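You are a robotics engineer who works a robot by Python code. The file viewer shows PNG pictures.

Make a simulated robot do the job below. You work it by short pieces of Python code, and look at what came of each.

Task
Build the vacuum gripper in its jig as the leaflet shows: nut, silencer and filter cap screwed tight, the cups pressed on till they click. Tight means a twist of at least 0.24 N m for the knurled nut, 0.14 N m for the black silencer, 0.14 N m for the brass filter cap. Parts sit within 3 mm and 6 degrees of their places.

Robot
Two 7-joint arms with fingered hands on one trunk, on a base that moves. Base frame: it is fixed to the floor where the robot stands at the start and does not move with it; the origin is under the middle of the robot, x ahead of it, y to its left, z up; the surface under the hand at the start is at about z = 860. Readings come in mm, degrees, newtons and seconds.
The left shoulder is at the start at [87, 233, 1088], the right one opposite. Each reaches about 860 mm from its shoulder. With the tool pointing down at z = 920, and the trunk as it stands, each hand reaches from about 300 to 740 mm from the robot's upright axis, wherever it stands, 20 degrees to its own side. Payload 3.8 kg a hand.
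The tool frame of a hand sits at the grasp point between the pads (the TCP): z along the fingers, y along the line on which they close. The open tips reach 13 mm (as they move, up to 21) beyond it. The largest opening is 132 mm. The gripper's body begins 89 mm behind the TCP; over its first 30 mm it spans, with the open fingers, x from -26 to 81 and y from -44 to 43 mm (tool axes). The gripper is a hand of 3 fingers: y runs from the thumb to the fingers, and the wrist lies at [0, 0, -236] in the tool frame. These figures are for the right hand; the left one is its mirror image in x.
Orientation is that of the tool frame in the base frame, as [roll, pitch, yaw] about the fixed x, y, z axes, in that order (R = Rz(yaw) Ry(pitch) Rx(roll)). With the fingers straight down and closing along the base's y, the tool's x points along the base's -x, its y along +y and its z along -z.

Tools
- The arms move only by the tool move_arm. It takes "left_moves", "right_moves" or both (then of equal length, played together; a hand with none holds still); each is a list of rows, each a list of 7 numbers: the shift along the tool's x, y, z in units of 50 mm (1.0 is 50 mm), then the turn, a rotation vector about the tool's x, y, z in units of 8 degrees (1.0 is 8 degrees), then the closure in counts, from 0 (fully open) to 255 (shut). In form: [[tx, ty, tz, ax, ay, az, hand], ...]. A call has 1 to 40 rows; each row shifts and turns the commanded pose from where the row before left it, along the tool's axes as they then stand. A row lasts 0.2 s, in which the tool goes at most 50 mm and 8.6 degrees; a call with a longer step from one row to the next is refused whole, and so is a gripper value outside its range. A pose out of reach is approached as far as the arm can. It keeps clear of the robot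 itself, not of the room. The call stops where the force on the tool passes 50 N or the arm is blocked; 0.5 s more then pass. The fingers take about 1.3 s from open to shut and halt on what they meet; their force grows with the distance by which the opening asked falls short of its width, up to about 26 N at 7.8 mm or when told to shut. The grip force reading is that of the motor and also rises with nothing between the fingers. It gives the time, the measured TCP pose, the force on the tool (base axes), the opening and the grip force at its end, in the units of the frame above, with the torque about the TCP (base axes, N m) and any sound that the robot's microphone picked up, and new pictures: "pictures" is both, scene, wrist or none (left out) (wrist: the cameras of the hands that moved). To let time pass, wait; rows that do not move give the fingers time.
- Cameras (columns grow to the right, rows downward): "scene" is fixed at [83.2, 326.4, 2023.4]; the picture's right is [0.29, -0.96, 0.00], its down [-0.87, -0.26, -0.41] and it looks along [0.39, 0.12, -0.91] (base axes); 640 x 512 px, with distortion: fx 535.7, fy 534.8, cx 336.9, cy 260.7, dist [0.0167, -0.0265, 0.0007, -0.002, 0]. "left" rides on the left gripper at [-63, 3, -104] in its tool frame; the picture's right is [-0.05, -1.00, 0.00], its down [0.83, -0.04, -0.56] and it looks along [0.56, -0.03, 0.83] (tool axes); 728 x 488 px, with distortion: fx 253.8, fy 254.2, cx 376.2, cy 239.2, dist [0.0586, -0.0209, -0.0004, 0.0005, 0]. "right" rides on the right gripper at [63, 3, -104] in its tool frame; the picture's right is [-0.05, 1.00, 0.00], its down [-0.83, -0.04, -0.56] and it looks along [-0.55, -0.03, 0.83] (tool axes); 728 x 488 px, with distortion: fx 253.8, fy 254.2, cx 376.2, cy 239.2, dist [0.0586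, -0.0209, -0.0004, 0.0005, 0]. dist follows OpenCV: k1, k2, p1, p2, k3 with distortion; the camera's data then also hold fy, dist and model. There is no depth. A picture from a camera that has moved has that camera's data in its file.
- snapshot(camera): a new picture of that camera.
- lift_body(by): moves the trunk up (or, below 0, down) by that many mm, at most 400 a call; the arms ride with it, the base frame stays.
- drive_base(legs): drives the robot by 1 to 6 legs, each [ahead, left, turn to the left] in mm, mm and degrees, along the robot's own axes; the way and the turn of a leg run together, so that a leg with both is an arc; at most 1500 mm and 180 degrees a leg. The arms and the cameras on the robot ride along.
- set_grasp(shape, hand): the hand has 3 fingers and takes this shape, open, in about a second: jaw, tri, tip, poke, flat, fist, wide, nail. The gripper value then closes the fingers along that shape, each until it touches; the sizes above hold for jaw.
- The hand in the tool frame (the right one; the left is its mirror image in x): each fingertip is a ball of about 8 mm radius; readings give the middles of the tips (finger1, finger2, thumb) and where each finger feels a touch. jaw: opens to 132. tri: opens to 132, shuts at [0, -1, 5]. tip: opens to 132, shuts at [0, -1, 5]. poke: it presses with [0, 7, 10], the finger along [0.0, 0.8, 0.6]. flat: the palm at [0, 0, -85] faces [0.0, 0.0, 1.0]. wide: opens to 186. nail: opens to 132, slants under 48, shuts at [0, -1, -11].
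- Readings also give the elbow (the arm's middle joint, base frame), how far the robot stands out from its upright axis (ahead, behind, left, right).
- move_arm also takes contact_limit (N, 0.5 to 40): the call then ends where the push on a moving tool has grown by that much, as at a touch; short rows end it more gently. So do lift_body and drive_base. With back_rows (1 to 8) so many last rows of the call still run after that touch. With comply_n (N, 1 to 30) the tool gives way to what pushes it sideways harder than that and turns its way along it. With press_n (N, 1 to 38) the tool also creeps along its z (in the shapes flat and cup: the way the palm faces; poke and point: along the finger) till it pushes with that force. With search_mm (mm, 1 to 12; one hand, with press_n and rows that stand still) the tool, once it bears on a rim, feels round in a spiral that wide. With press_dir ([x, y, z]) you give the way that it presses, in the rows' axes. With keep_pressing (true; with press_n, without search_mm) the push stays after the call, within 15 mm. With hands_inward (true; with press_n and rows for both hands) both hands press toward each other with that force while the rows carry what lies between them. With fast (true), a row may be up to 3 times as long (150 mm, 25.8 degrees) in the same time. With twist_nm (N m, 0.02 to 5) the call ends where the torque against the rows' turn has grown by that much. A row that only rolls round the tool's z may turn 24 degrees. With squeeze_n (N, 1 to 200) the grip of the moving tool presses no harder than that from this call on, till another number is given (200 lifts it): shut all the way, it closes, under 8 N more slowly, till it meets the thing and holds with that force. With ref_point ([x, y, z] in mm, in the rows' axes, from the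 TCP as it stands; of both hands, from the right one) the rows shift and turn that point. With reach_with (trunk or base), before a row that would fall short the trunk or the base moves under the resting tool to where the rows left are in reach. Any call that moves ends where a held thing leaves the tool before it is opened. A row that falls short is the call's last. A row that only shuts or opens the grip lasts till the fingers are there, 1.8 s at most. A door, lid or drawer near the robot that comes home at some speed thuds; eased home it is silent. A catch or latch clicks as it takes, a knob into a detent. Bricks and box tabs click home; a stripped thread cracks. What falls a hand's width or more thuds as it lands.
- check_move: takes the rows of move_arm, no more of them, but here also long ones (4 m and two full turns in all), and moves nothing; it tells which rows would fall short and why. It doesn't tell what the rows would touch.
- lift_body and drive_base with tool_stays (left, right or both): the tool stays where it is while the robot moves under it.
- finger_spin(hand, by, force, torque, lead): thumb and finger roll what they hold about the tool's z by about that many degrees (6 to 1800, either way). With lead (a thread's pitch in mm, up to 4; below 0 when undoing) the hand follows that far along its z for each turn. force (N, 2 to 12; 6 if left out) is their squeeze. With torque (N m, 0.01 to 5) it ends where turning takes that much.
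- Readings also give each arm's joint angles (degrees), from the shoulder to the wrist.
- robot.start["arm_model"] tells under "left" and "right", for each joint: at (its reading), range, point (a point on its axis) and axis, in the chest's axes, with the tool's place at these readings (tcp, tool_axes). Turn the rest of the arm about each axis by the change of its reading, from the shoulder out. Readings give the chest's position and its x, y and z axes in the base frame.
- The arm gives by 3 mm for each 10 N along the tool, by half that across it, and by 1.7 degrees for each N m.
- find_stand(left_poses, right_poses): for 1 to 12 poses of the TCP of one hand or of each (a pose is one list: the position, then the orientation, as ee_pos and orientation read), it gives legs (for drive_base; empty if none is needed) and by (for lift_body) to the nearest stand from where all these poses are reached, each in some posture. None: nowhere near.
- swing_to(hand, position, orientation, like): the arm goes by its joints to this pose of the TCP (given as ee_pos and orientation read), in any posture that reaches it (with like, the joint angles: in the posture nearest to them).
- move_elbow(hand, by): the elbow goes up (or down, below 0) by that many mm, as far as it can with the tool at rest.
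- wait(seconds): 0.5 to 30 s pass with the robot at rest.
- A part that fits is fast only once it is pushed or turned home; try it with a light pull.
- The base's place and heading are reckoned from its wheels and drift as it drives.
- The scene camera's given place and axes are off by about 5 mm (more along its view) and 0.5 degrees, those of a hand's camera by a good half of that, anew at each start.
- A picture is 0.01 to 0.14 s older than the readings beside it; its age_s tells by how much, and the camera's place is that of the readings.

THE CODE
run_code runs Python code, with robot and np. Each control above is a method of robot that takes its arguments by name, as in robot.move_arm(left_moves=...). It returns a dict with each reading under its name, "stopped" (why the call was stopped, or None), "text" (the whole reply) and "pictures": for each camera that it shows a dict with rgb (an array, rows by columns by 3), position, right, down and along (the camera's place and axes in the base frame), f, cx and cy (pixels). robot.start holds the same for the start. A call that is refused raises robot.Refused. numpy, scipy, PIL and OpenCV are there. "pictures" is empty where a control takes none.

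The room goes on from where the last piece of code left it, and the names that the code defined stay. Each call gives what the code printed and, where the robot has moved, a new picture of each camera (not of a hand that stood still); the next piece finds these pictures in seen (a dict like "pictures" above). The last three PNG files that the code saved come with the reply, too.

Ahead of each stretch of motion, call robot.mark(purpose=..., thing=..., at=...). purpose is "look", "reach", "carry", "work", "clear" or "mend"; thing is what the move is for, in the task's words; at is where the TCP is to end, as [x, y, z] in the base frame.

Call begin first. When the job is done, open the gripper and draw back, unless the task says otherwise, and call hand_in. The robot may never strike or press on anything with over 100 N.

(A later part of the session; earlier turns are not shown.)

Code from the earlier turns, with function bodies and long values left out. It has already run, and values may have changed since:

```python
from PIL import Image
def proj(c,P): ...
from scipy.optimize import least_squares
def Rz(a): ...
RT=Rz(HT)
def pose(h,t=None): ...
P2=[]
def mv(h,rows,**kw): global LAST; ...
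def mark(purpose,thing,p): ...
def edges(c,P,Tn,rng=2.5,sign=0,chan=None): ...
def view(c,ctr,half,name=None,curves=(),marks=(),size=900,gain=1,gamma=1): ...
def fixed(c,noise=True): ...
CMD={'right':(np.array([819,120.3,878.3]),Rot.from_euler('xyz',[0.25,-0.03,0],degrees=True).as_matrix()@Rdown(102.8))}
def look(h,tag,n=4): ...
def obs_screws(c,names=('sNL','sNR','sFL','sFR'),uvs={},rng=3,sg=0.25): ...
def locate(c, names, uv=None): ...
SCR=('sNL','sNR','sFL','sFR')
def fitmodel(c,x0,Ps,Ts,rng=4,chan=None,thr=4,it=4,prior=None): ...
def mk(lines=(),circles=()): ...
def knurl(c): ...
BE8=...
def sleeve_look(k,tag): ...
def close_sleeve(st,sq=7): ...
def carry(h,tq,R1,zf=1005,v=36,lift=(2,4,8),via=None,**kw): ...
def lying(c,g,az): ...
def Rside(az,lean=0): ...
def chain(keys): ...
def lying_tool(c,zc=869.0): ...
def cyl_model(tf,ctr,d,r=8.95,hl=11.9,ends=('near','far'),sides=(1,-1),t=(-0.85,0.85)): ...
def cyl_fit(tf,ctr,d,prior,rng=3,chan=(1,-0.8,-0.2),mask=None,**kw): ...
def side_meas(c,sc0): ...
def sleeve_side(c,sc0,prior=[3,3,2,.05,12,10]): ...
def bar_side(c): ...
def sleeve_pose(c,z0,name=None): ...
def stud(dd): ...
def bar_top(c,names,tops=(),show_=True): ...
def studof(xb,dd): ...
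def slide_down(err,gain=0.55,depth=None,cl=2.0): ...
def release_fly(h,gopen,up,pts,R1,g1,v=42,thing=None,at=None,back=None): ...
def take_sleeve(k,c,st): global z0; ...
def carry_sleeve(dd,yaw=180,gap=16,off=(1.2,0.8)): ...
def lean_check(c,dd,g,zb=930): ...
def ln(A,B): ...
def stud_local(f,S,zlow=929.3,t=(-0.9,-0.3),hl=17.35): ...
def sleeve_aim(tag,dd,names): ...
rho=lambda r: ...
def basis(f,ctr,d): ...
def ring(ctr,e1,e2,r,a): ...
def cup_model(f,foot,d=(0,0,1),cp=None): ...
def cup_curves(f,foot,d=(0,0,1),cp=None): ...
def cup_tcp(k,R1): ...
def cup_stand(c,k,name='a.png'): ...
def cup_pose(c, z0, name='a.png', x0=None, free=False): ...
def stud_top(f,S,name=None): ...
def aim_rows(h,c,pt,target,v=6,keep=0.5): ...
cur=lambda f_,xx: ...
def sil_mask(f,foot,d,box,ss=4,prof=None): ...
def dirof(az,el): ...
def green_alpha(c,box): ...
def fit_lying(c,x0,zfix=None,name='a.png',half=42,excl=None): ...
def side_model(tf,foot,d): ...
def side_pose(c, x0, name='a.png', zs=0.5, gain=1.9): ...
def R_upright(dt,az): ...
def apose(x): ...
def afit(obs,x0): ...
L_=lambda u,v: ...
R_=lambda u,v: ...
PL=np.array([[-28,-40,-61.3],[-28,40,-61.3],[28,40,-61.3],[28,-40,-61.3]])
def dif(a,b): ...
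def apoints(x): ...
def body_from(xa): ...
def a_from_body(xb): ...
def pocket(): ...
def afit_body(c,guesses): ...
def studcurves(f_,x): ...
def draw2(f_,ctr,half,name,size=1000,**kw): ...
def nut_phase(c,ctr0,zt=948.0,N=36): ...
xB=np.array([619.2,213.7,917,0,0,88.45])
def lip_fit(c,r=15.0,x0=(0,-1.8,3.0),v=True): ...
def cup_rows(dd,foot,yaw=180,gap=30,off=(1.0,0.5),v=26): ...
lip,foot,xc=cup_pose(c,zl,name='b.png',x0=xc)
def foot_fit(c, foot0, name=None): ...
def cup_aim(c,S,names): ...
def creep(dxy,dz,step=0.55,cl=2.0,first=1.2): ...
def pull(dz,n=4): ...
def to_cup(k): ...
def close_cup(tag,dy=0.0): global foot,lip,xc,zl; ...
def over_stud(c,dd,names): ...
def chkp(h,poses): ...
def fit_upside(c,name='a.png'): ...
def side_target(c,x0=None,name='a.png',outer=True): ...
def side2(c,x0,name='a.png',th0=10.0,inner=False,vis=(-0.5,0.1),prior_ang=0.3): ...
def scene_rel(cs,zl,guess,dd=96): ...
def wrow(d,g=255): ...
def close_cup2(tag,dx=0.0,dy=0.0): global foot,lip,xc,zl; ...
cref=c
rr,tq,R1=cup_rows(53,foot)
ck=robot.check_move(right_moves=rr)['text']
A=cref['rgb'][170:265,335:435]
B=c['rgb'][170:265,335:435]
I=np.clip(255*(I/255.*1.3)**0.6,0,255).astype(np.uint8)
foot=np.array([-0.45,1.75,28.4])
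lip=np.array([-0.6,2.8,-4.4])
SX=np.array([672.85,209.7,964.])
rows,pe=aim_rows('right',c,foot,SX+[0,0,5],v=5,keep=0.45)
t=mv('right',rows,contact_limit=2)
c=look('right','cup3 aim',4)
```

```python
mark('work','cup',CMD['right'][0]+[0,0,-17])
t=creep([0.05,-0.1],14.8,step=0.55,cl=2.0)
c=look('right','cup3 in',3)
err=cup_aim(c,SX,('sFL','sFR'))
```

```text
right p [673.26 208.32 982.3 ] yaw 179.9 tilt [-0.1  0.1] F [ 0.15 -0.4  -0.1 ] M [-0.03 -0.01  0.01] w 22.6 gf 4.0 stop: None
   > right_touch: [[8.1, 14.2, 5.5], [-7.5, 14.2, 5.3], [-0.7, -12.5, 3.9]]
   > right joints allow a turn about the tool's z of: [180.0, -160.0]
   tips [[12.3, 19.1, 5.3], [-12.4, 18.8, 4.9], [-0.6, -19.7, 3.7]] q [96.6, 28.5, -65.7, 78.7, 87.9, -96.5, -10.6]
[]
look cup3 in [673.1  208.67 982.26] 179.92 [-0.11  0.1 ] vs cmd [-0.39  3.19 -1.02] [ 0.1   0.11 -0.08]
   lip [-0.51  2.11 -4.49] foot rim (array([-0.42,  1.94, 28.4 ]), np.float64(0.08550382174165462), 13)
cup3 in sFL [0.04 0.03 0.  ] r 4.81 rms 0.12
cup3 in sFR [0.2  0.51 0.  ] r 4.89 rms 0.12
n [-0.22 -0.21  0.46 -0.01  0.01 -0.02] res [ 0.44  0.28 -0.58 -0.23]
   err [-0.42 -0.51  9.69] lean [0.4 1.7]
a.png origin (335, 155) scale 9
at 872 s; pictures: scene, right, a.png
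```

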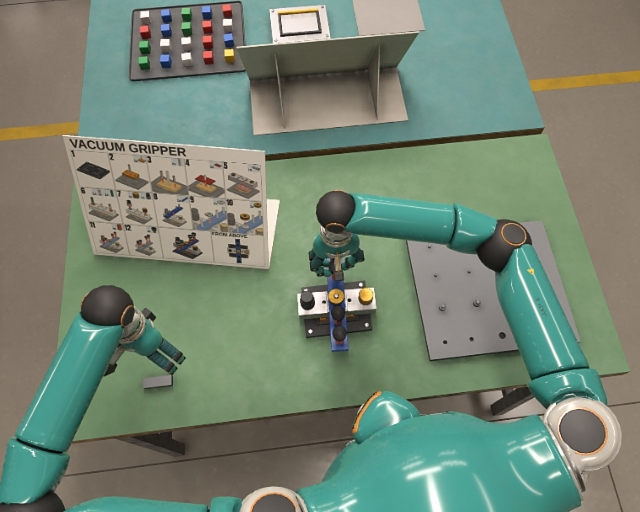

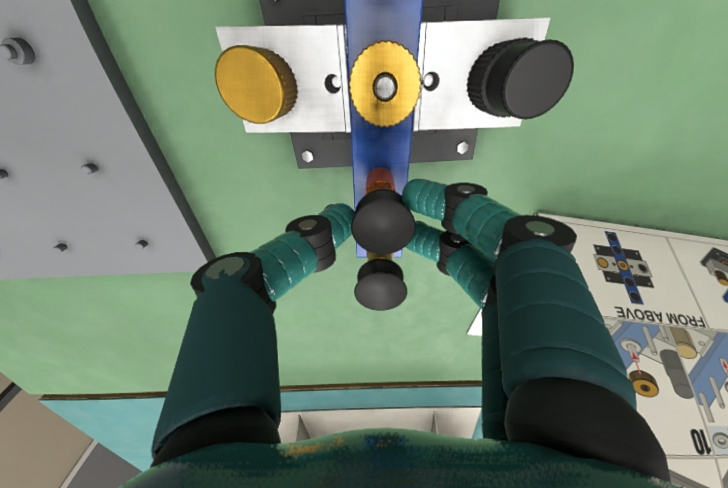

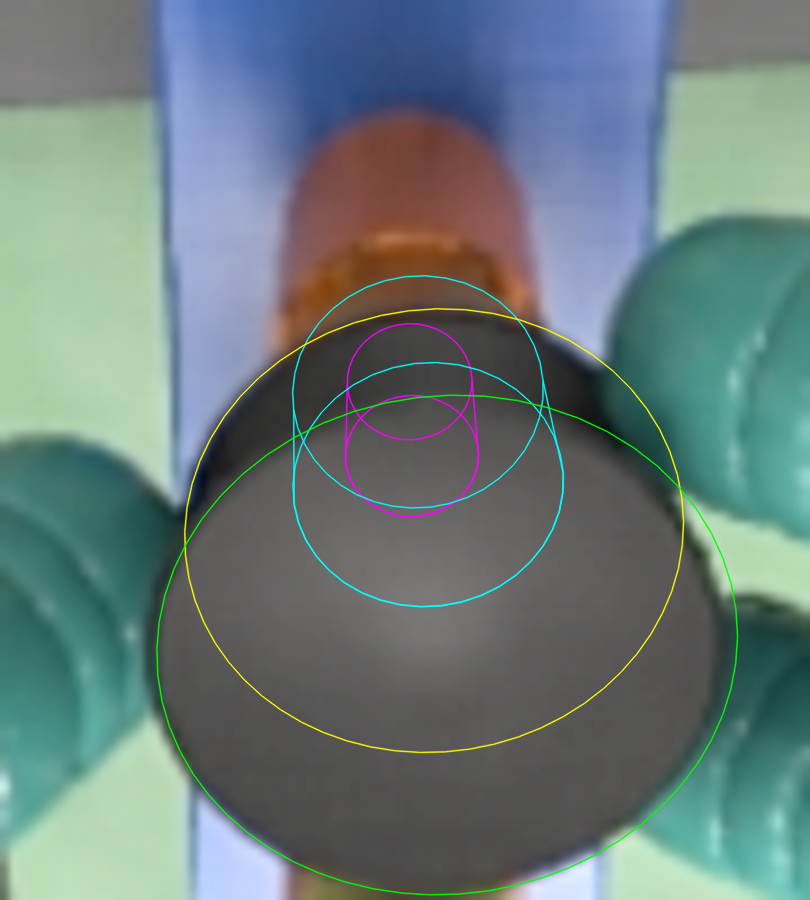

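```python
t=creep([0,0],3.8,step=0.4,cl=6,first=0.8)
c=look('right','cup3 pressed',3)
err=cup_aim(c,SX,('sFL','sFR'))
```

```text
right p [673.63 206.95 981.1 ] yaw 179.9 tilt [0.  0.2] F [-0.45 -0.02  4.6 ] M [ 0.01 -0.02 -0.01] w 22.7 gf 4.5 stop: None
   > right_touch: [[8.3, 13.9, 5.4], [-7.5, 13.9, 5.0], [0.3, -12.1, 3.9]]
   > right joints allow a turn about the tool's z of: [180.0, -160.0]
   > heard: snap
   tips [[12.3, 19.1, 5.3], [-12.4, 18.8, 4.9], [-0.1, -19.3, 4.2]] q [96.3, 28.6, -65.7, 78.9, 87.7, -96.3, -10.5]
['heard: snap']
look cup3 pressed [673.73 207.86 980.74] 179.89 [-0.03  0.23] vs cmd [0.24 2.39 1.26] [ 0.23  0.03 -0.11]
   lip [-2.62  2.2  -2.83] foot rim (array([ 0.18,  1.8 , 28.4 ]), np.float64(0.08349649903600168), 14)
cup3 pressed sFL [1.37 0.23 0.  ] r 4.83 rms 0.11
cup3 pressed sFR [1.42 0.24 0.  ] r 4.86 rms 0.13
n [-1.05 -0.17 -0.04 -0.01  0.07 -0.01] res [ 0.17 -0.17 -0.3  -0.33]
   err [-0.09  0.18 11.77] lean [0.4 1.6]
a.png origin (337, 157) scale 9
at 874 s; pictures: scene, a.png
```

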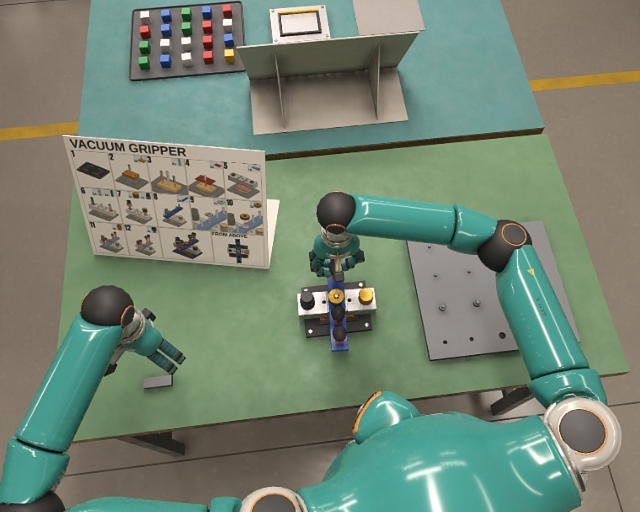

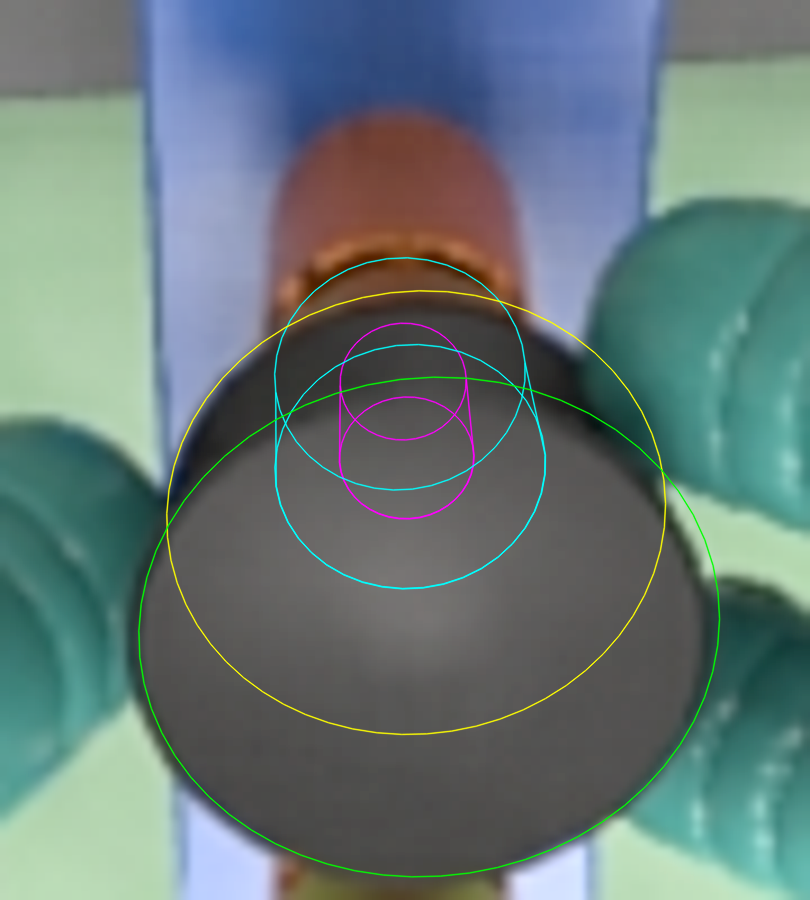

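```python
t=pull(4.2)
c=look('right','cup3 pulled',3)
err=cup_aim(c,SX,('sFL','sFR'))
```

```text
right p [673.43 206.49 983.1 ] yaw 179.9 tilt [0.  0.1] F [-1.3   0.04 -4.7 ] M [0.01 0.01 0.04] w 22.6 gf 3.5 stop: None
   > right_touch: [[7.3, 14.8, 4.7], [-8.1, 14.0, 4.9], [0.4, -11.5, 3.4]]
   > right joints allow a turn about the tool's z of: [180.0, -160.0]
   tips [[11.8, 20.1, 5.6], [-11.8, 19.9, 5.2], [-0.1, -19.3, 4.2]] q [96.5, 28.7, -65.6, 78.9, 87.8, -96.6, -10.6]
mean [-1.86  0.97 -3.71] []
look cup3 pulled [673.47 207.2  982.46] 179.84 [-0.01  0.08] vs cmd [-0.02  1.73 -1.21] [ 0.08  0.01 -0.16]
   lip [-1.94  2.66 -0.89] foot rim (array([-1.33,  2.09, 28.4 ]), np.float64(0.2634201984246233), 14)
cup3 pulled sFL [0.53 0.01 0.  ] r 4.78 rms 0.14
cup3 pulled sFR [0.53 0.05 0.  ] r 4.90 rms 0.11
n [-0.41 -0.02  0.02 -0.    0.03  0.  ] res [ 0.11 -0.1  -0.14 -0.08]
   err [-0.59  0.73  9.94] lean [0.3 1.8]
a.png origin (338, 155) scale 9
at 876 s; pictures: scene, a.png
```

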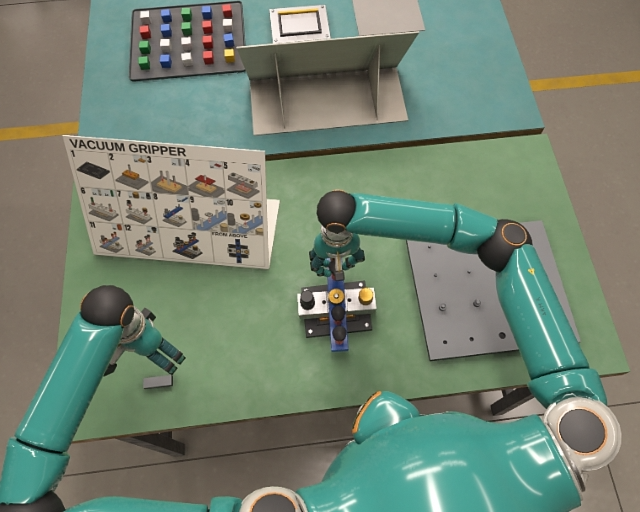

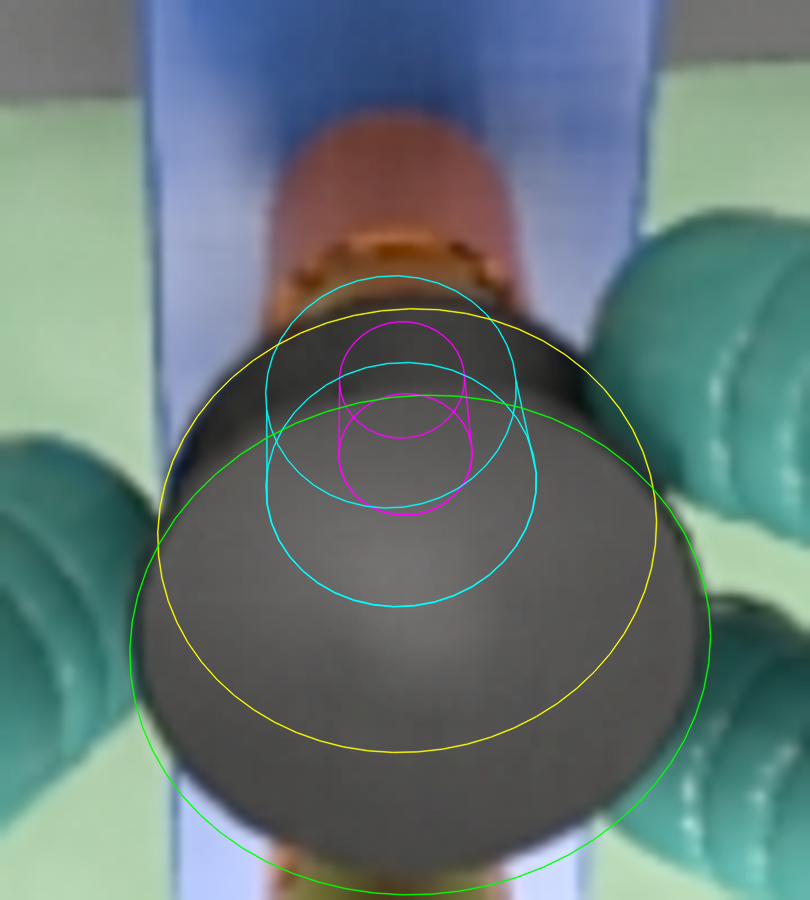

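```python
print(xB)
def bar_now(c,name=None,x0=(0,0,18.)):
    f=fixed(c); out=[]
    for ch in [(0,-1,1),None]:
        y=np.array(x0,float)
        def mod(y):
            Rb=Rz(-3.2+y[1]); P,Tn=mk(lines=[((24,y[2],0),(50,y[2],0),20),((24,-y[2],0),(50,-y[2],0),20),((-42,y[2],0),(-24,y[2],0),14),((-42,-y[2],0),(-24,-y[2],0),14)])
            return P@Rb.T+[620.3,213.6+y[0],928.8],Tn@Rb.T
        for it in range(5):
            P,Tn=mod(y); e,s_,n=edges(f,P,Tn,4 if it<1 else 1.5,chan=ch); ok=s_>3
            s=least_squares(lambda z:rho(((proj(f,mod(z)[0])-e)*n).sum(1)[ok]),y); y=s.x
        print('bar U %.2f yaw %.2f hw %.2f res %.2f n %d'%(213.6+y[0],-3.2+y[1],y[2],np.median(np.abs(s.fun)),ok.sum()))
    if name: view(f,[620,213.6,925],(200,95),name,marks=list(P[ok][::3]),size=1200)
    return y
yb=bar_now(c,'a.png')
print(nut_phase(c,(620.3,213.8)))
```

```text
[619.2  213.7  917.     0.     0.    88.45]
bar U 212.96 yaw -3.52 hw 18.04 res 0.10 n 52
bar U 212.94 yaw -3.50 hw 17.25 res 0.18 n 52
a.png origin (185, -11) scale 3
cup3 pulled [619.8 214.1 948. ] r 16.50 best N 36 amp 0.06 phase 2.17 720
[[[ 65  63  64]
  [ 65  62  63]
  [ 64  62  63]
  ...
  [ 53  54  57]
  [ 54  54  56]
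  [ 55  55  55]]

 [[ 72  70  71]
  [ 71  69  70]
  [ 70  68  69]
  ...
  [ 52  53  56]
  [ 53  53  55]
  [ 54  53  54]]

 [[ 88  86  87]
  [ 88  86  87]
  [ 86  84  85]
  ...
  [ 51  53  55]
  [ 52  53  53]
  [ 53  52  53]]

 ...

 [[248 249 249]
  [247 249 249]
  [247 250 249]
  ...
  [170 169 167]
  [163 162 160]
  [164 163 161]]

 [[248 249 249]
  [247 249 248]
  [247 249 248]
  ...
  [170 168 167]
  [164 163 161]
  [166 164 162]]

 [[248 249 248]
  [247 249 248]
  [247 249 248]
  ...
  [171 170 168]
  [166 165 163]
  [169 167 166]]]
at 876 s; pictures: a.png
```

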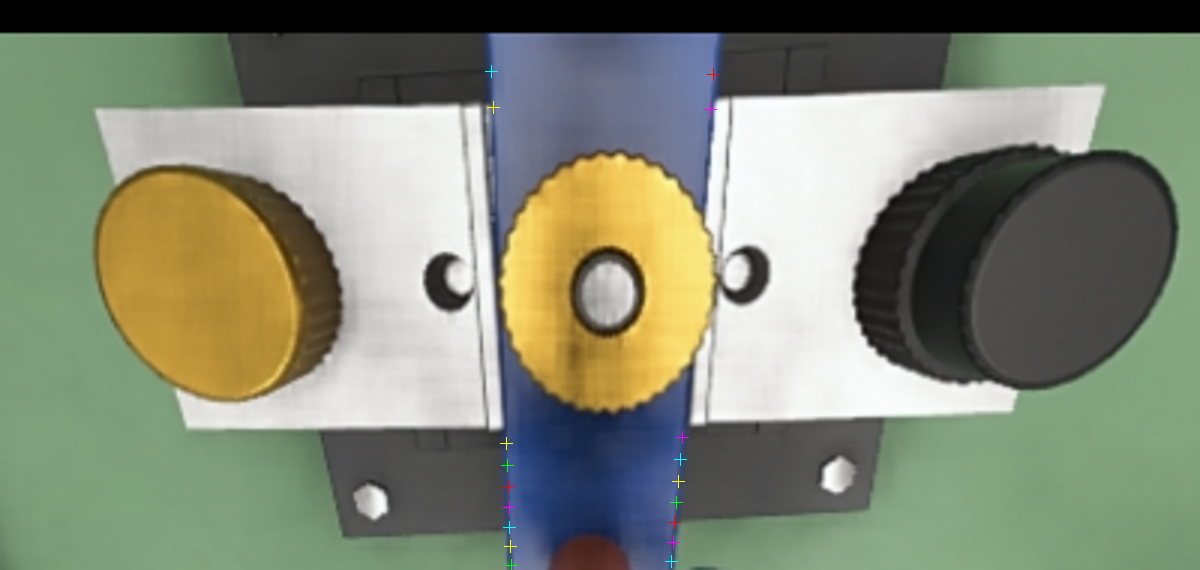

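```python
for q in [q for q in P2 if q['tag'] in('cup3 over','cup3 aim','cup3 in','cup3 pressed','cup3 pulled')]: _=nut_phase(q,(620.3,213.8))
p0,R0=CMD['right']
mark('work','cross bar',p0+[0,4,-1.6])
rows=[wrow([0,0.4,-0.8]),wrow([0,0.4,-0.8])]
t=mv('right',rows+[wrow([0,0,0])]*2); print('mean',np.round(RT.T@np.array(t['right_mean force']),2))
t=mv('right',[wrow([0,0.4,0])]*9,contact_limit=3)
CMD['right']=(pose('right')[0],R0)
c=look('right','nudge1',3); obs_screws(c,('sFL','sFR'),rng=3); locate(c,SCR)
yb=bar_now(c,'a.png',x0=(0,1.5,18)); _=nut_phase(c,(620.3,213.8))
```

```text
cup3 over [619.9 214.1 948. ] r 16.50 best N 36 amp 0.04 phase 2.19 720
cup3 aim [619.8 214.1 948. ] r 16.53 best N 36 amp 0.05 phase 2.24 720
cup3 in [619.9 214.1 948. ] r 16.43 best N 36 amp 0.06 phase 2.24 720
cup3 pressed [620. 214. 948.] r 16.49 best N 36 amp 0.06 phase 2.27 720
cup3 pulled [619.8 214.1 948. ] r 16.50 best N 36 amp 0.06 phase 2.17 720
right p [673.36 207.07 982.8 ] yaw 179.9 tilt [-0.1  0.1] F [-1.45 -1.76 -1.8 ] M [-0.04 -0.    0.  ] w 22.6 gf 3.4 stop: None
   > right_touch: [[8.8, 14.1, 5.3], [-8.0, 13.6, 4.5], [-0.4, -12.9, 4.5]]
   > right joints allow a turn about the tool's z of: [180.0, -160.0]
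   tips [[11.8, 20.1, 5.6], [-11.9, 19.3, 4.7], [-0.1, -19.3, 4.2]] q [96.5, 28.5, -65.6, 78.7, 87.7, -96.6, -10.7]
mean [-1.25 -1.65 -1.71]
right p [673.53 210.39 982.4 ] yaw 180.0 tilt [-0.   0.1] F [ 0.66 -1.94 -1.5 ] M [ 0.01 -0.    0.  ] w 22.1 gf 4.3 stop: stopped in row 9 (right hand): the force on the tool changed by as much as was asked; the commanded pose now lies on the row's line, as far along as the tool got
   > right_touch: [[8.2, 12.7, 5.3], [-8.2, 12.8, 5.6], [0.8, -12.4, 3.2]]
   > right joints allow a turn about the tool's z of: [180.0, -160.0]
   > stopped in row 9 (right hand): the force on the tool changed by as much as was asked; the commanded pose now lies on the row's line, as far along as the tool got
   tips [[12.2, 19.3, 6.1], [-11.9, 19.3, 4.7], [-0.3, -19.5, 4.1]] q [96.6, 28.2, -65.6, 78.4, 87.7, -96.6, -10.7]
look nudge1 [673.43 210.39 982.7 ] 179.98 [-0.03  0.11] vs cmd [-0.1 -0.   0.3] [ 0.11  0.03 -0.02]
nudge1 sFL [0.57 0.96 0.  ] r 4.81 rms 0.15
nudge1 sFR [0.71 0.71 0.  ] r 4.89 rms 0.12
n [-0.41 -0.61 -0.27 -0.04  0.03 -0.03] res [-0.31  0.11 -0.04 -0.38]
bar U 213.36 yaw -2.84 hw 18.06 res 0.09 n 52
bar U 213.33 yaw -2.76 hw 17.26 res 0.18 n 52
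a.png origin (180, -10) scale 3
nudge1 [620.  214.6 948. ] r 16.57 best N 36 amp 0.06 phase 2.76 720
at 879 s; pictures: scene, a.png
```

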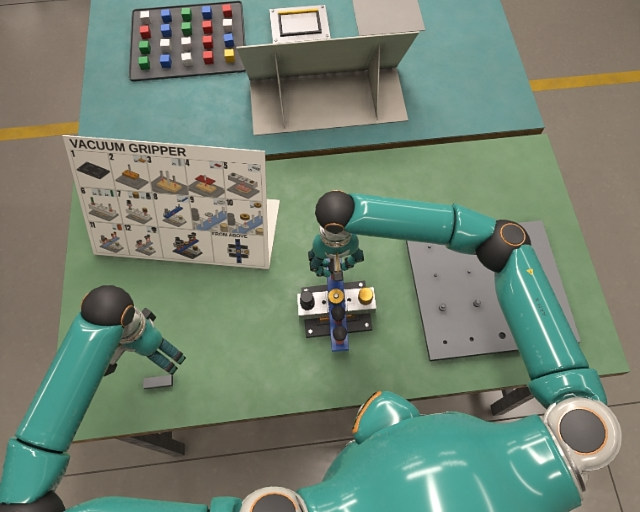

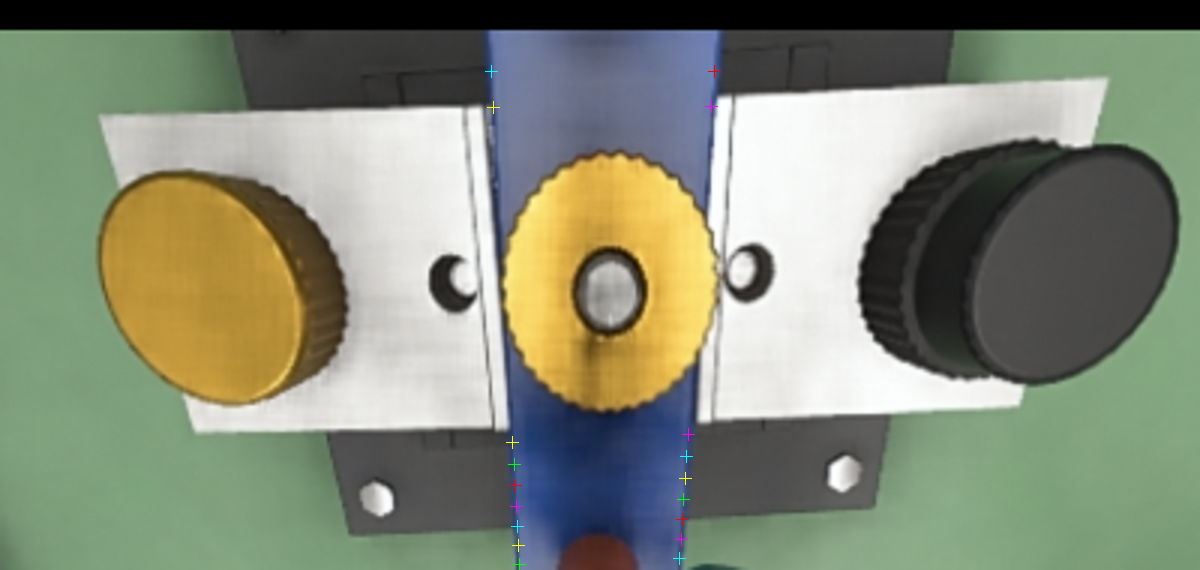

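```python
print(PL)
cb=[q for q in P2 if q['tag']=='cup3 pulled'][0]
ims=[]
for q in (cb,c):
    I=q['rgb'][0:180,265:505].astype(float); I=np.clip((I-25)*3.2,0,255).astype(np.uint8); ims.append(I)
Image.fromarray(np.vstack(ims)).resize((960,1440),Image.BICUBIC).save('b.png')
for q in (cb,c):
    r=fitmodel(fixed(q),xB,*BE8,rng=5,it=6,prior=[3,3,2,2,2,3]); print(q['tag'],np.round(r[0],2),r[1:])
```

```text
[[-28.  -40.  -61.3]
 [-28.   40.  -61.3]
 [ 28.   40.  -61.3]
 [ 28.  -40.  -61.3]]
cup3 pulled [619.24 213.05 917.08  -0.3    0.06  88.09] (np.float64(0.10329303377836607), np.int64(78))
nudge1 [619.4  213.44 917.13  -0.66  -0.05  88.79] (np.float64(0.10602521876899819), np.int64(77))
at 879 s; pictures: b.png
```

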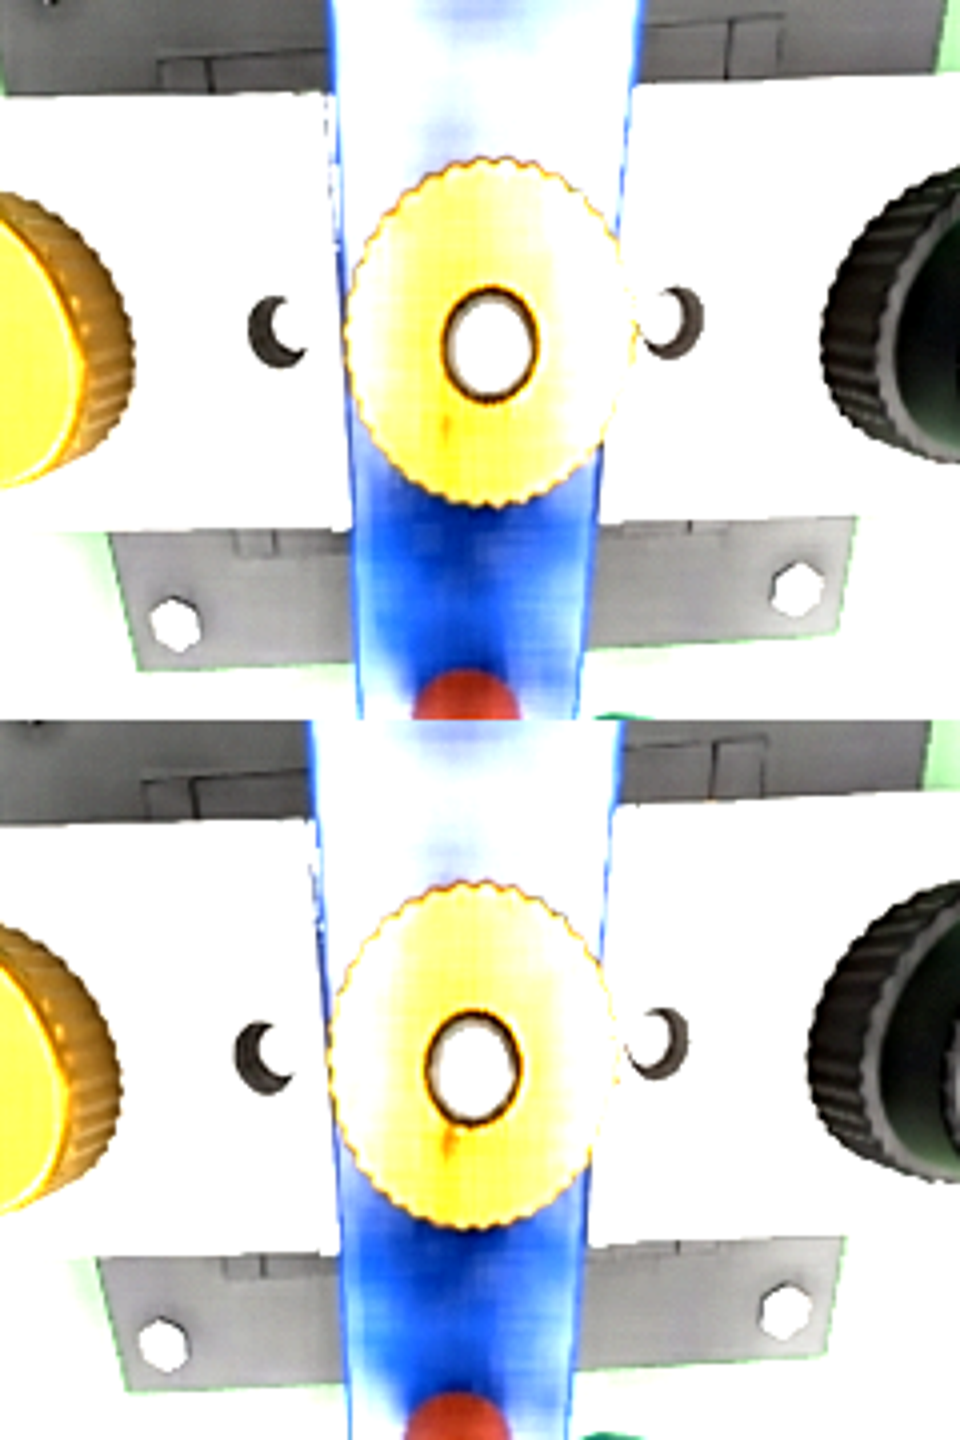

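```python
p0,R0=CMD['right']
t=mv('right',[wrow([0,0.35,0])]*7+[wrow([0,0,0])]*2,contact_limit=3.5)
print('mean',np.round(RT.T@np.array(t.get('right_mean force',[0,0,0])),2))
CMD['right']=(pose('right')[0],R0)
c=look('right','nudge2',3); obs_screws(c,('sFL','sFR'),rng=3); locate(c,SCR)
yb=bar_now(c,'a.png',x0=(0,1.5,18)); _=nut_phase(c,(620.3,213.8))
r=fitmodel(fixed(c),xB+[0,0,0,0,0,1],*BE8,rng=5,it=6,prior=[3,3,2,2,2,3]); print(np.round(r[0],2),r[1:])
```

```text
right p [673.29 209.84 982.6 ] yaw 179.9 tilt [-0.1  0.1] F [-0.64 -4.1  -0.1 ] M [-0.02 -0.02  0.02] w 22.5 gf 3.4 stop: stopped in row 8 (right hand): the force on the tool changed by as much as was asked; the commanded pose now lies on the row's line, as far along as the tool got
   > right_touch: [[8.7, 13.1, 5.2], [-8.0, 12.4, 4.8], [-0.2, -13.5, 4.0]]
   > right joints allow a turn about the tool's z of: [180.0, -160.0]
   > stopped in row 8 (right hand): the force on the tool changed by as much as was asked; the commanded pose now lies on the row's line, as far along as the tool got
   tips [[12.1, 18.7, 5.3], [-11.7, 17.5, 5.1], [-0.1, -21.2, 3.6]] q [96.7, 28.0, -65.6, 78.0, 87.6, -96.6, -10.8]
mean [0. 0. 0.]
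look nudge2 [673.32 210.23 982.56] 179.86 [-0.06  0.1 ] vs cmd [ 0.03  0.38 -0.04] [ 0.1   0.06 -0.14]
nudge2 sFL [0.33 0.15 0.  ] r 4.84 rms 0.09
nudge2 sFR [ 0.35 -0.05  0.  ] r 4.87 rms 0.12
n [-0.2  -0.03 -0.2  -0.    0.02 -0.  ] res [-0.15 -0.05  0.13 -0.11]
bar U 213.29 yaw -2.84 hw 18.09 res 0.10 n 52
bar U 213.26 yaw -2.77 hw 17.30 res 0.17 n 52
a.png origin (179, -10) scale 3
nudge2 [620.  214.5 948. ] r 16.55 best N 36 amp 0.06 phase 2.83 720
[619.45 213.34 917.29  -0.46  -0.12  88.78] (np.float64(0.10081535395472571), np.int64(75))
at 881 s; pictures: scene, a.png
```

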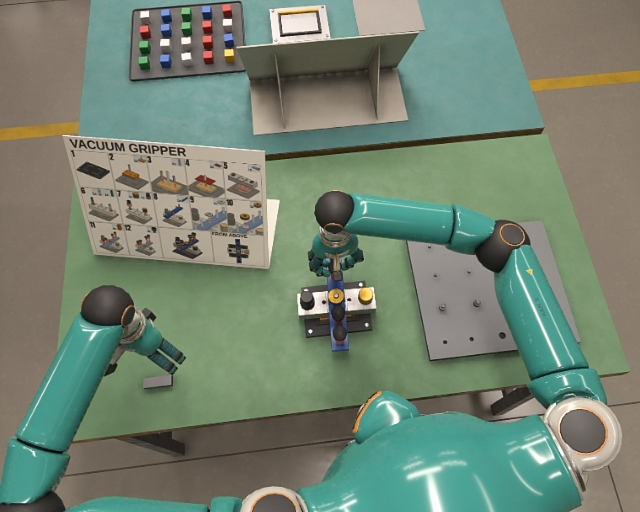

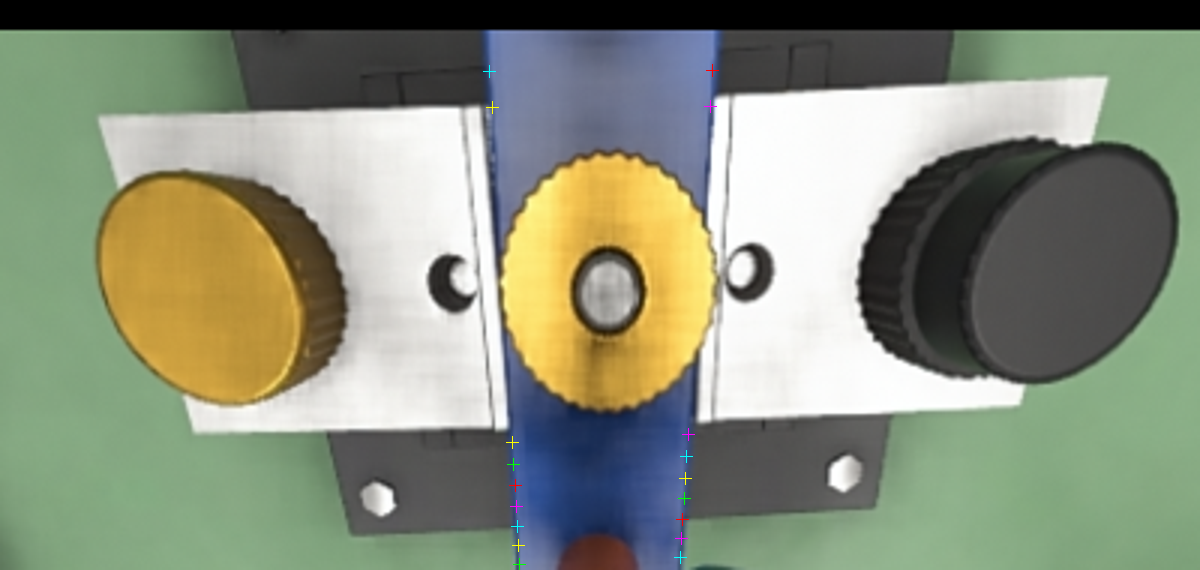

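```python
print(len(P2))
for i,q in enumerate(P2):
    print(i,q['cam'][0],q['tag'],end=' | ')
```

```text
300
0 r stand | 1 l stand | 2 s stand | 3 r above plate | 4 r at plate | 5 r plate gripped | 6 r plate over jig | 7 r plate low | 8 r plate set | 9 r plate pressed | 10 r plate in jig | 11 r over pin1 | 12 r over pin1 narrow | 13 r over pin1 tip | 14 r at pin1 | 15 r pin1 gripped | 16 r pin1 over hole | 17 r pin1 over hole | 18 r pin1 low | 19 r pin1 lower | 20 r pin1 in | 21 r at pin2 | 22 r pin2 gripped | 23 r pin2 over hole | 24 s S3 | 25 r over cap | 26 r cap gripped | 27 r cap set | 28 l over lying pin | 29 r parked | 30 l nails down | 31 l nails on tray | 32 l pin gripped | 33 l pin gripped | 34 l pin lifted | 35 l pin upright | 36 l pin over hole | 37 r observer | 38 l pin at mouth | 39 r observer | 40 l pin at mouth 2 | 41 r observer | 42 l pin tip in | 43 r observer | 44 l pin released | 45 r observer | 46 l over gasket | 47 r over body | 48 l at gasket | 49 l gasket gripped | 50 l gasket released | 51 l gasket pushed back | 52 l Lg1 | 53 l Lg2 | 54 l gasket flat? | 55 l gasket gripped 2 | 56 l gasket over stud | 57 l gasket at stud | 58 l gasket over pins | 59 l gasket on pins | 60 l gasket laid | 61 r over body | 62 r at body | 63 r body lifted | 64 r body over stud | 65 r body over stud 2 | 66 r body over stud 3 | 67 r body on stud | 68 r body over pins | 69 r body down | 70 r body pressed | 71 r over white | 72 r at white | 73 r white gripped | 74 r white lifted | 75 r white over port | 76 r white at port | 77 r white in port | 78 r white released | 79 r at green | 80 r green over port | 81 r green at port | 82 r green in port | 83 r green at port 2 | 84 r green in port | 85 r green released | 86 r at cap | 87 r cap gripped | 88 r cap over port | 89 r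 cap at port | 90 r cap set | 91 r cap 180 | 92 r cap 320 | 93 r cap regrip | 94 r cap spun | 95 r cap 780 | 96 r cap n | 97 r over silencer | 98 r at silencer | 99 r silencer gripped | 100 r silencer over port | 101 r silencer at port | 102 r silencer set | 103 r sil 320 | 104 r sil 640 | 105 r sil regrip 2 | 106 r sil 960 | 107 r sil regrip 3 | 108 r sil 1280 | 109 r after silencer | 110 r at bar | 111 r bar gripped | 112 r bar lifted | 113 r bar down | 114 r bar middle | 115 r bar gripped 2 | 116 r bar lifted 2 | 117 r bar raised | 118 r bar over stud | 119 r bar at stud | 120 r bar down | 121 r bar down 2 | 122 r bar turned | 123 r bar turned 2 | 124 r bar square | 125 r bar laid | 126 s s9 | 127 r r9 | 128 l l9 | 129 r over washer | 130 r at washer | 131 r washer gripped | 132 r washer over stud | 133 r washer at stud | 134 r washer down | 135 r washer laid | 136 r over nut | 137 r at nut | 138 r nut gripped | 139 r nut over stud | 140 s nut fell | 141 r over nut 2 | 142 r at nut 2 | 143 r nut gripped 2 | 144 r nut lifted 2 | 145 r nut over stud | 146 r nut at stud | 147 r nut on stud | 148 r nut 360 | 149 s after spin | 150 r pre mend | 151 r eased back | 152 r swung | 153 r settled | 154 r after mend | 155 r nut regrip 1 | 156 r nut regrip 1b | 157 r nut s1 | 158 r nut regrip 2 | 159 r nut s2 | 160 r nut regrip 3 | 161 r nut s3 | 162 r nut regrip 4 | 163 r nut s4 | 164 r nut regrip 5 | 165 r nut t0 | 166 r nut t1 | 167 r nut t2 | 168 r nut t3 | 169 r nut t4 | 170 r nut tight | 171 r over sl1 | 172 r at sl1 | 173 r sl1 gripped | 174 r sl1 over stud | 175 r sleeve lying | 176 r over lying sleeve | 177 r at lying sleeve | 178 r lying gripped | 179 r lying lifted | 180 r lying lifted 2 | 181 r sleeve upright | 182 r sleeve at stud | 183 r sleeve on stud | 184 r sleeve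 on stud 2 | 185 r bar squared | 186 s bar squared | 187 r sl1 home | 188 r over sl2 | 189 r at sl2 | 190 r sl2 gripped | 191 r sl2 lifted | 192 r sl2 over stud | 193 r sl2 at stud | 194 r sl2 down | 195 r over sl3 | 196 r at sl3 | 197 r sl3 gripped | 198 r sl3 gripped | 199 r sl3 over stud | 200 s s | 201 r sl3 at stud | 202 r sl3 at stud 2 | 203 r sl3 down | 204 r over sl4 | 205 r at sl4 | 206 r sl4 gripped | 207 r sl4 over stud | 208 r sl4b | 209 r sl4c | 210 r over cup0 | 211 r at cup0 | 212 r cup0 gripped | 213 r cup0 gripped 2 | 214 r cup0 over | 215 l left over stud | 216 r cup0 near | 217 l left on stud | 218 s cup lost | 219 r cup lost | 220 l cup lost | 221 r over fallen cup | 222 r over fallen cup 2 | 223 r hover lying cup | 224 l left over bar end | 225 r at lying cup | 226 r lying cup gripped | 227 r cup0 side over | 228 l left at bar end | 229 l left at bar end 2 | 230 l left holds | 231 s cup lost 2 | 232 r cup lost 2 | 233 l tipped | 234 r tipped | 235 s tipped | 236 l tipped 2 | 237 r tipped 2 | 238 r over leaning | 239 l left aside | 240 r pushing 1 | 241 l aside 2 | 242 s leaning | 243 r pushing 2 | 244 r pushing 3 | 245 r pushing 4 | 246 r reseated | 247 l aside 3 | 248 s reseat? | 249 r far corners | 250 r pushing 5 | 251 r squaring | 252 r over cup1 | 253 s reseated | 254 r at cup1 | 255 r cup1 gripped | 256 r cup1 over | 257 r cup1 near | 258 r cup1 creep | 259 r cup1 press | 260 r over cup2 | 261 s cup1 on | 262 r at cup2 | 263 r cup2 gripped | 264 r cup2 over | 265 r cup2 near | 266 r cup2 near 2 | 267 r cup2 creep | 268 r cup2 press | 269 r over upside-down cup | 270 r at upside-down cup | 271 r upside-down cup gripped | 272 r at upside-down cup 2 | 273 r upside-down cup gripped 2 | 274 r assembly from the right | 275 r laid down | 276 r hover lying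 cup B | 277 r at lying cup B | 278 r lying cup gripped B | 279 r lying cup gripped B2 | 280 r cup0 side over B | 281 r fo1 | 282 s fo1s | 283 r fo2 | 284 s fo2s | 285 r fo3 | 286 s fo3s | 287 r fo4 | 288 r fo5 | 289 s cup3 | 290 r cup3 hover | 291 r cup3 at | 292 r cup3 gripped | 293 r cup3 over | 294 r cup3 aim | 295 r cup3 in | 296 r cup3 pressed | 297 r cup3 pulled | 298 r nudge1 | 299 r nudge2 |
at 881 s; pictures: none, as the robot has not moved
```

```python
def bar_fit2(q,y0):
    f=fixed(q); y=np.array([0,y0,18.])
    def mod(y):
        Rb=Rz(y[1]); P,Tn=mk(lines=[((24,y[2],0),(108,y[2],0),40),((24,-y[2],0),(108,-y[2],0),40),((-108,y[2],0),(-24,y[2],0),40),((-108,-y[2],0),(-24,-y[2],0),40)])
        return P@Rb.T+[620.3,213.6+y[0],928.8],Tn@Rb.T
    for it in range(5):
        P,Tn=mod(y); e,s_,n=edges(f,P,Tn,5 if it<1 else 1.5,chan=(0,-1,1)); ok=s_>8
        if ok.sum()<12: return None
        s=least_squares(lambda z:np.r_[rho(((proj(f,mod(z)[0])-e)*n).sum(1)[ok]),(z[2]-18.1)*3],y); y=s.x
    return y,np.median(np.abs(s.fun)),ok.sum()
for i in [125,132,135,145,147,148,154,157,161,165,167,169,170,174,182,184,185,187,192,199,207,214,251,256,264,293,297,299]:
    q=P2[i]; best=None
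    for y0 in (-3,-1,1):
        r=bar_fit2(q,y0)
        if r is not None and (best is None or r[1]/r[2]**2<best[1]/best[2]**2): best=r
    bb=None
    for yb_ in (88.5,90,91.5):
        try:
            r=fitmodel(fixed(q),[619.3,213.7,917,0,0,yb_],*BE8,rng=4,it=5,prior=[3,3,2,2,2,3])
            if bb is None or r[1]/r[2]**2<bb[1]/bb[2]**2: bb=r
        except Exception as e: pass
    print(i,q['tag'],'| bar', None if best is None else (np.round(best[0][:2],2),round(best[1],2),best[2]),'| body',None if bb is None else (round(bb[0][5]-90,2),round(bb[1],2),bb[2]))
```

```text
125 bar laid | bar (array([-0.88, -0.07]), np.float64(0.1), np.int64(136)) | body (np.float64(0.15), np.float64(0.12), np.int64(72))
132 washer over stud | bar (array([-0.94, -0.13]), np.float64(0.1), np.int64(120)) | body (np.float64(-0.13), np.float64(0.11), np.int64(59))
135 washer laid | bar (array([-0.83, -0.1 ]), np.float64(0.1), np.int64(137)) | body (np.float64(0.25), np.float64(0.11), np.int64(68))
145 nut over stud | bar (array([-0.68, -0.1 ]), np.float64(0.1), np.int64(112)) | body (np.float64(0.27), np.float64(0.22), np.int64(45))
147 nut on stud | bar (array([-0.77, -0.09]), np.float64(0.1), np.int64(96)) | body (np.float64(0.25), np.float64(0.09), np.int64(38))
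148 nut 360 | bar (array([-5.54,  4.37]), np.float64(0.19), np.int64(126)) | body (np.float64(4.91), np.float64(0.11), np.int64(68))
154 after mend | bar (array([-0.56, -0.58]), np.float64(0.1), np.int64(135)) | body (np.float64(0.16), np.float64(0.11), np.int64(65))
157 nut s1 | bar (array([-1.03, -1.13]), np.float64(0.1), np.int64(121)) | body (np.float64(-0.31), np.float64(0.09), np.int64(66))
161 nut s3 | bar (array([-0.43, -1.69]), np.float64(0.1), np.int64(121)) | body (np.float64(-0.3), np.float64(0.1), np.int64(64))
165 nut t0 | bar (array([-0.16, -1.04]), np.float64(0.09), np.int64(96)) | body (np.float64(0.29), np.float64(0.1), np.int64(36))
167 nut t2 | bar (array([ 1.14, -1.59]), np.float64(0.19), np.int64(87)) | body (np.float64(-0.37), np.float64(0.1), np.int64(64))
169 nut t4 | bar (array([-0.77, -1.98]), np.float64(0.1), np.int64(87)) | body (np.float64(-0.84), np.float64(0.11), np.int64(70))
170 nut tight | bar (array([-0.6 , -1.75]), np.float64(0.1), np.int64(117)) | body (np.float64(-0.71), np.float64(0.1), np.int64(88))
174 sl1 over stud | bar (array([ 0.72, -1.67]), np.float64(0.07), np.int64(60)) | body (np.float64(-0.73), np.float64(0.13), np.int64(8))
182 sleeve at stud | bar (array([-0.76, -1.72]), np.float64(0.1), np.int64(119)) | body (np.float64(-2.5), np.float64(0.31), np.int64(45))
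184 sleeve on stud 2 | bar (array([-2.18, -1.87]), np.float64(0.1), np.int64(79)) | body (np.float64(-0.12), np.float64(0.33), np.int64(53))
185 bar squared | bar (array([-0.83, -0.92]), np.float64(0.1), np.int64(70)) | body (np.float64(1.02), np.float64(0.29), np.int64(54))
187 sl1 home | bar (array([-0.1 , -1.23]), np.float64(0.08), np.int64(45)) | body (np.float64(-0.12), np.float64(0.05), np.int64(9))
192 sl2 over stud | bar (array([-0.47, -1.19]), np.float64(0.1), np.int64(61)) | body (np.float64(-0.01), np.float64(0.1), np.int64(77))
199 sl3 over stud | bar (array([-0.48, -1.27]), np.float64(0.1), np.int64(145)) | body (np.float64(5.09), np.float64(0.36), np.int64(44))
207 sl4 over stud | bar (array([-0.09, -0.89]), np.float64(0.1), np.int64(120)) | body (np.float64(-0.83), np.float64(0.31), np.int64(59))
214 cup0 over | bar (array([-0.45, -1.23]), np.float64(0.09), np.int64(64)) | body (np.float64(-0.02), np.float64(0.11), np.int64(77))
251 squaring | bar (array([-0.19, -3.2 ]), np.float64(0.1), np.int64(95)) | body (np.float64(-1.55), np.float64(0.19), np.int64(71))
256 cup1 over | bar (array([-0.8 , -3.23]), np.float64(0.1), np.int64(155)) | body (np.float64(-0.91), np.float64(0.41), np.int64(53))
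264 cup2 over | bar (array([-0.54, -3.14]), np.float64(0.1), np.int64(123)) | body (np.float64(2.81), np.float64(0.21), np.int64(49))
293 cup3 over | bar (array([-0.76, -3.4 ]), np.float64(0.09), np.int64(71)) | body (np.float64(-1.78), np.float64(0.12), np.int64(77))
297 cup3 pulled | bar (array([-0.63, -3.55]), np.float64(0.1), np.int64(56)) | body (np.float64(-1.91), np.float64(0.1), np.int64(78))
299 nudge2 | bar (array([-0.31, -2.85]), np.float64(0.1), np.int64(53)) | body (np.float64(-1.22), np.float64(0.1), np.int64(75))
at 881 s; pictures: none, as the robot has not moved
```

```python
for i in [165,166,167,168,169,170,185,187,192,193,194,199,201,203,207,208,209,214,216,246,250,251,256,257,258,259,264,265,267,268,293,295,297,298,299]:
    q=P2[i]
    try:
        f=fixed(q); uv=proj(f,np.array([620.3,213.8,948.])); print(i,np.round(uv),end=' ')
        _=nut_phase(q,(620.3,213.8))
    except Exception as e: print(i,'fail')
```

```text
165 [382. 222.] nut t0 [620.4 214.2 948. ] r 16.56 best N 36 amp 0.04 phase 3.60 683
166 [383. 220.] nut t1 [621.9 214.  948. ] r 16.66 best N 36 amp 0.04 phase 9.77 644
167 [383. 223.] nut t2 [619.6 213.7 948. ] r 16.49 best N 36 amp 0.03 phase 8.53 599
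168 [382. 224.] nut t3 [619.8 214.2 948. ] r 16.46 best N 36 amp 0.03 phase 4.21 577
169 [383. 222.] nut t4 [619.6 213.3 948. ] r 16.43 best N 35 amp 0.03 phase 0.10 573
170 [378. 191.] nut tight [620.1 213.5 948. ] r 16.68 best N 36 amp 0.02 phase 1.22 667
185 [244. 205.] bar squared [622.7 212.6 948. ] r 17.10 best N 38 amp 0.02 phase 4.99 640
187 [ 588. -154.] 187 fail
192 [384.  88.] sl2 over stud [620.7 213.9 948. ] r 16.44 best N 36 amp 0.05 phase 2.15 720
193 [383.  89.] sl2 at stud [620.6 213.7 948. ] r 16.48 best N 36 amp 0.06 phase 2.22 720
194 [387.  88.] sl2 down [621.2 214.3 948. ] r 16.50 best N 36 amp 0.07 phase 2.17 720
199 [384. 253.] sl3 over stud [620.6 213.6 948. ] r 16.30 best N 27 amp 0.02 phase 3.27 436
201 [382. 263.] sl3 at stud [620.4 213.9 948. ] r 16.43 best N 26 amp 0.02 phase 0.09 597
203 [386. 296.] sl3 down [620.1 214.5 948. ] r 16.45 best N 36 amp 0.03 phase 1.79 674
207 [384. 295.] sl4 over stud [620.5 214.3 948. ] r 16.71 best N 28 amp 0.02 phase 2.68 666
208 [385. 300.] sl4b [620.3 213.7 948. ] r 16.63 best N 27 amp 0.02 phase 1.92 676
209 [387. 338.] sl4c [620.4 213.7 948. ] r 16.59 best N 38 amp 0.02 phase 2.32 697
214 [383.  79.] cup0 over [620.6 214.  948. ] r 16.55 best N 36 amp 0.04 phase 2.34 720
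216 [380.  84.] cup0 near [620.7 214.1 948. ] r 16.54 best N 36 amp 0.05 phase 2.58 720
246 [353. 157.] reseated [620.4 214.4 948. ] r 16.65 best N 40 amp 0.03 phase 9.80 440
250 [352. 186.] pushing 5 [620.1 215.  948. ] r 16.56 best N 36 amp 0.07 phase 1.11 655
251 [356. 186.] squaring [619.6 214.6 948. ] r 16.56 best N 36 amp 0.08 phase 1.29 644
256 [378. 228.] cup1 over [622.6 213.1 948. ] r 18.44 best N 25 amp 0.03 phase 7.34 244
257 [379. 246.] cup1 near [618.7 213.8 948. ] r 17.15 best N 32 amp 0.02 phase 4.51 387
258 [378. 257.] cup1 creep [619.5 213.8 948. ] r 16.46 best N 36 amp 0.02 phase 2.82 484
259 [378. 261.] cup1 press [619.5 213.9 948. ] r 16.52 best N 24 amp 0.02 phase 2.03 493
264 [378. 269.] cup2 over [619.6 214.2 948. ] r 16.68 best N 25 amp 0.02 phase 1.82 456
265 [378. 290.] cup2 near [619.5 213.9 948. ] r 16.52 best N 24 amp 0.03 phase 9.17 427
267 [381. 304.] cup2 creep [619.5 213.6 948. ] r 16.20 best N 29 amp 0.02 phase 0.52 314
268 [380. 306.] cup2 press [621.5 213.9 948. ] r 15.42 best N 25 amp 0.02 phase 2.37 331
293 [375.  85.] cup3 over [619.9 214.1 948. ] r 16.50 best N 36 amp 0.04 phase 2.19 720
295 [384.  88.] cup3 in [619.9 214.1 948. ] r 16.43 best N 36 amp 0.06 phase 2.24 720
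297 [387.  88.] cup3 pulled [619.8 214.1 948. ] r 16.50 best N 36 amp 0.06 phase 2.17 720
298 [381.  88.] nudge1 [620.  214.6 948. ] r 16.57 best N 36 amp 0.06 phase 2.76 720
299 [380.  88.] nudge2 [620.  214.5 948. ] r 16.55 best N 36 amp 0.06 phase 2.83 720
at 881 s; pictures: none, as the robot has not moved
```

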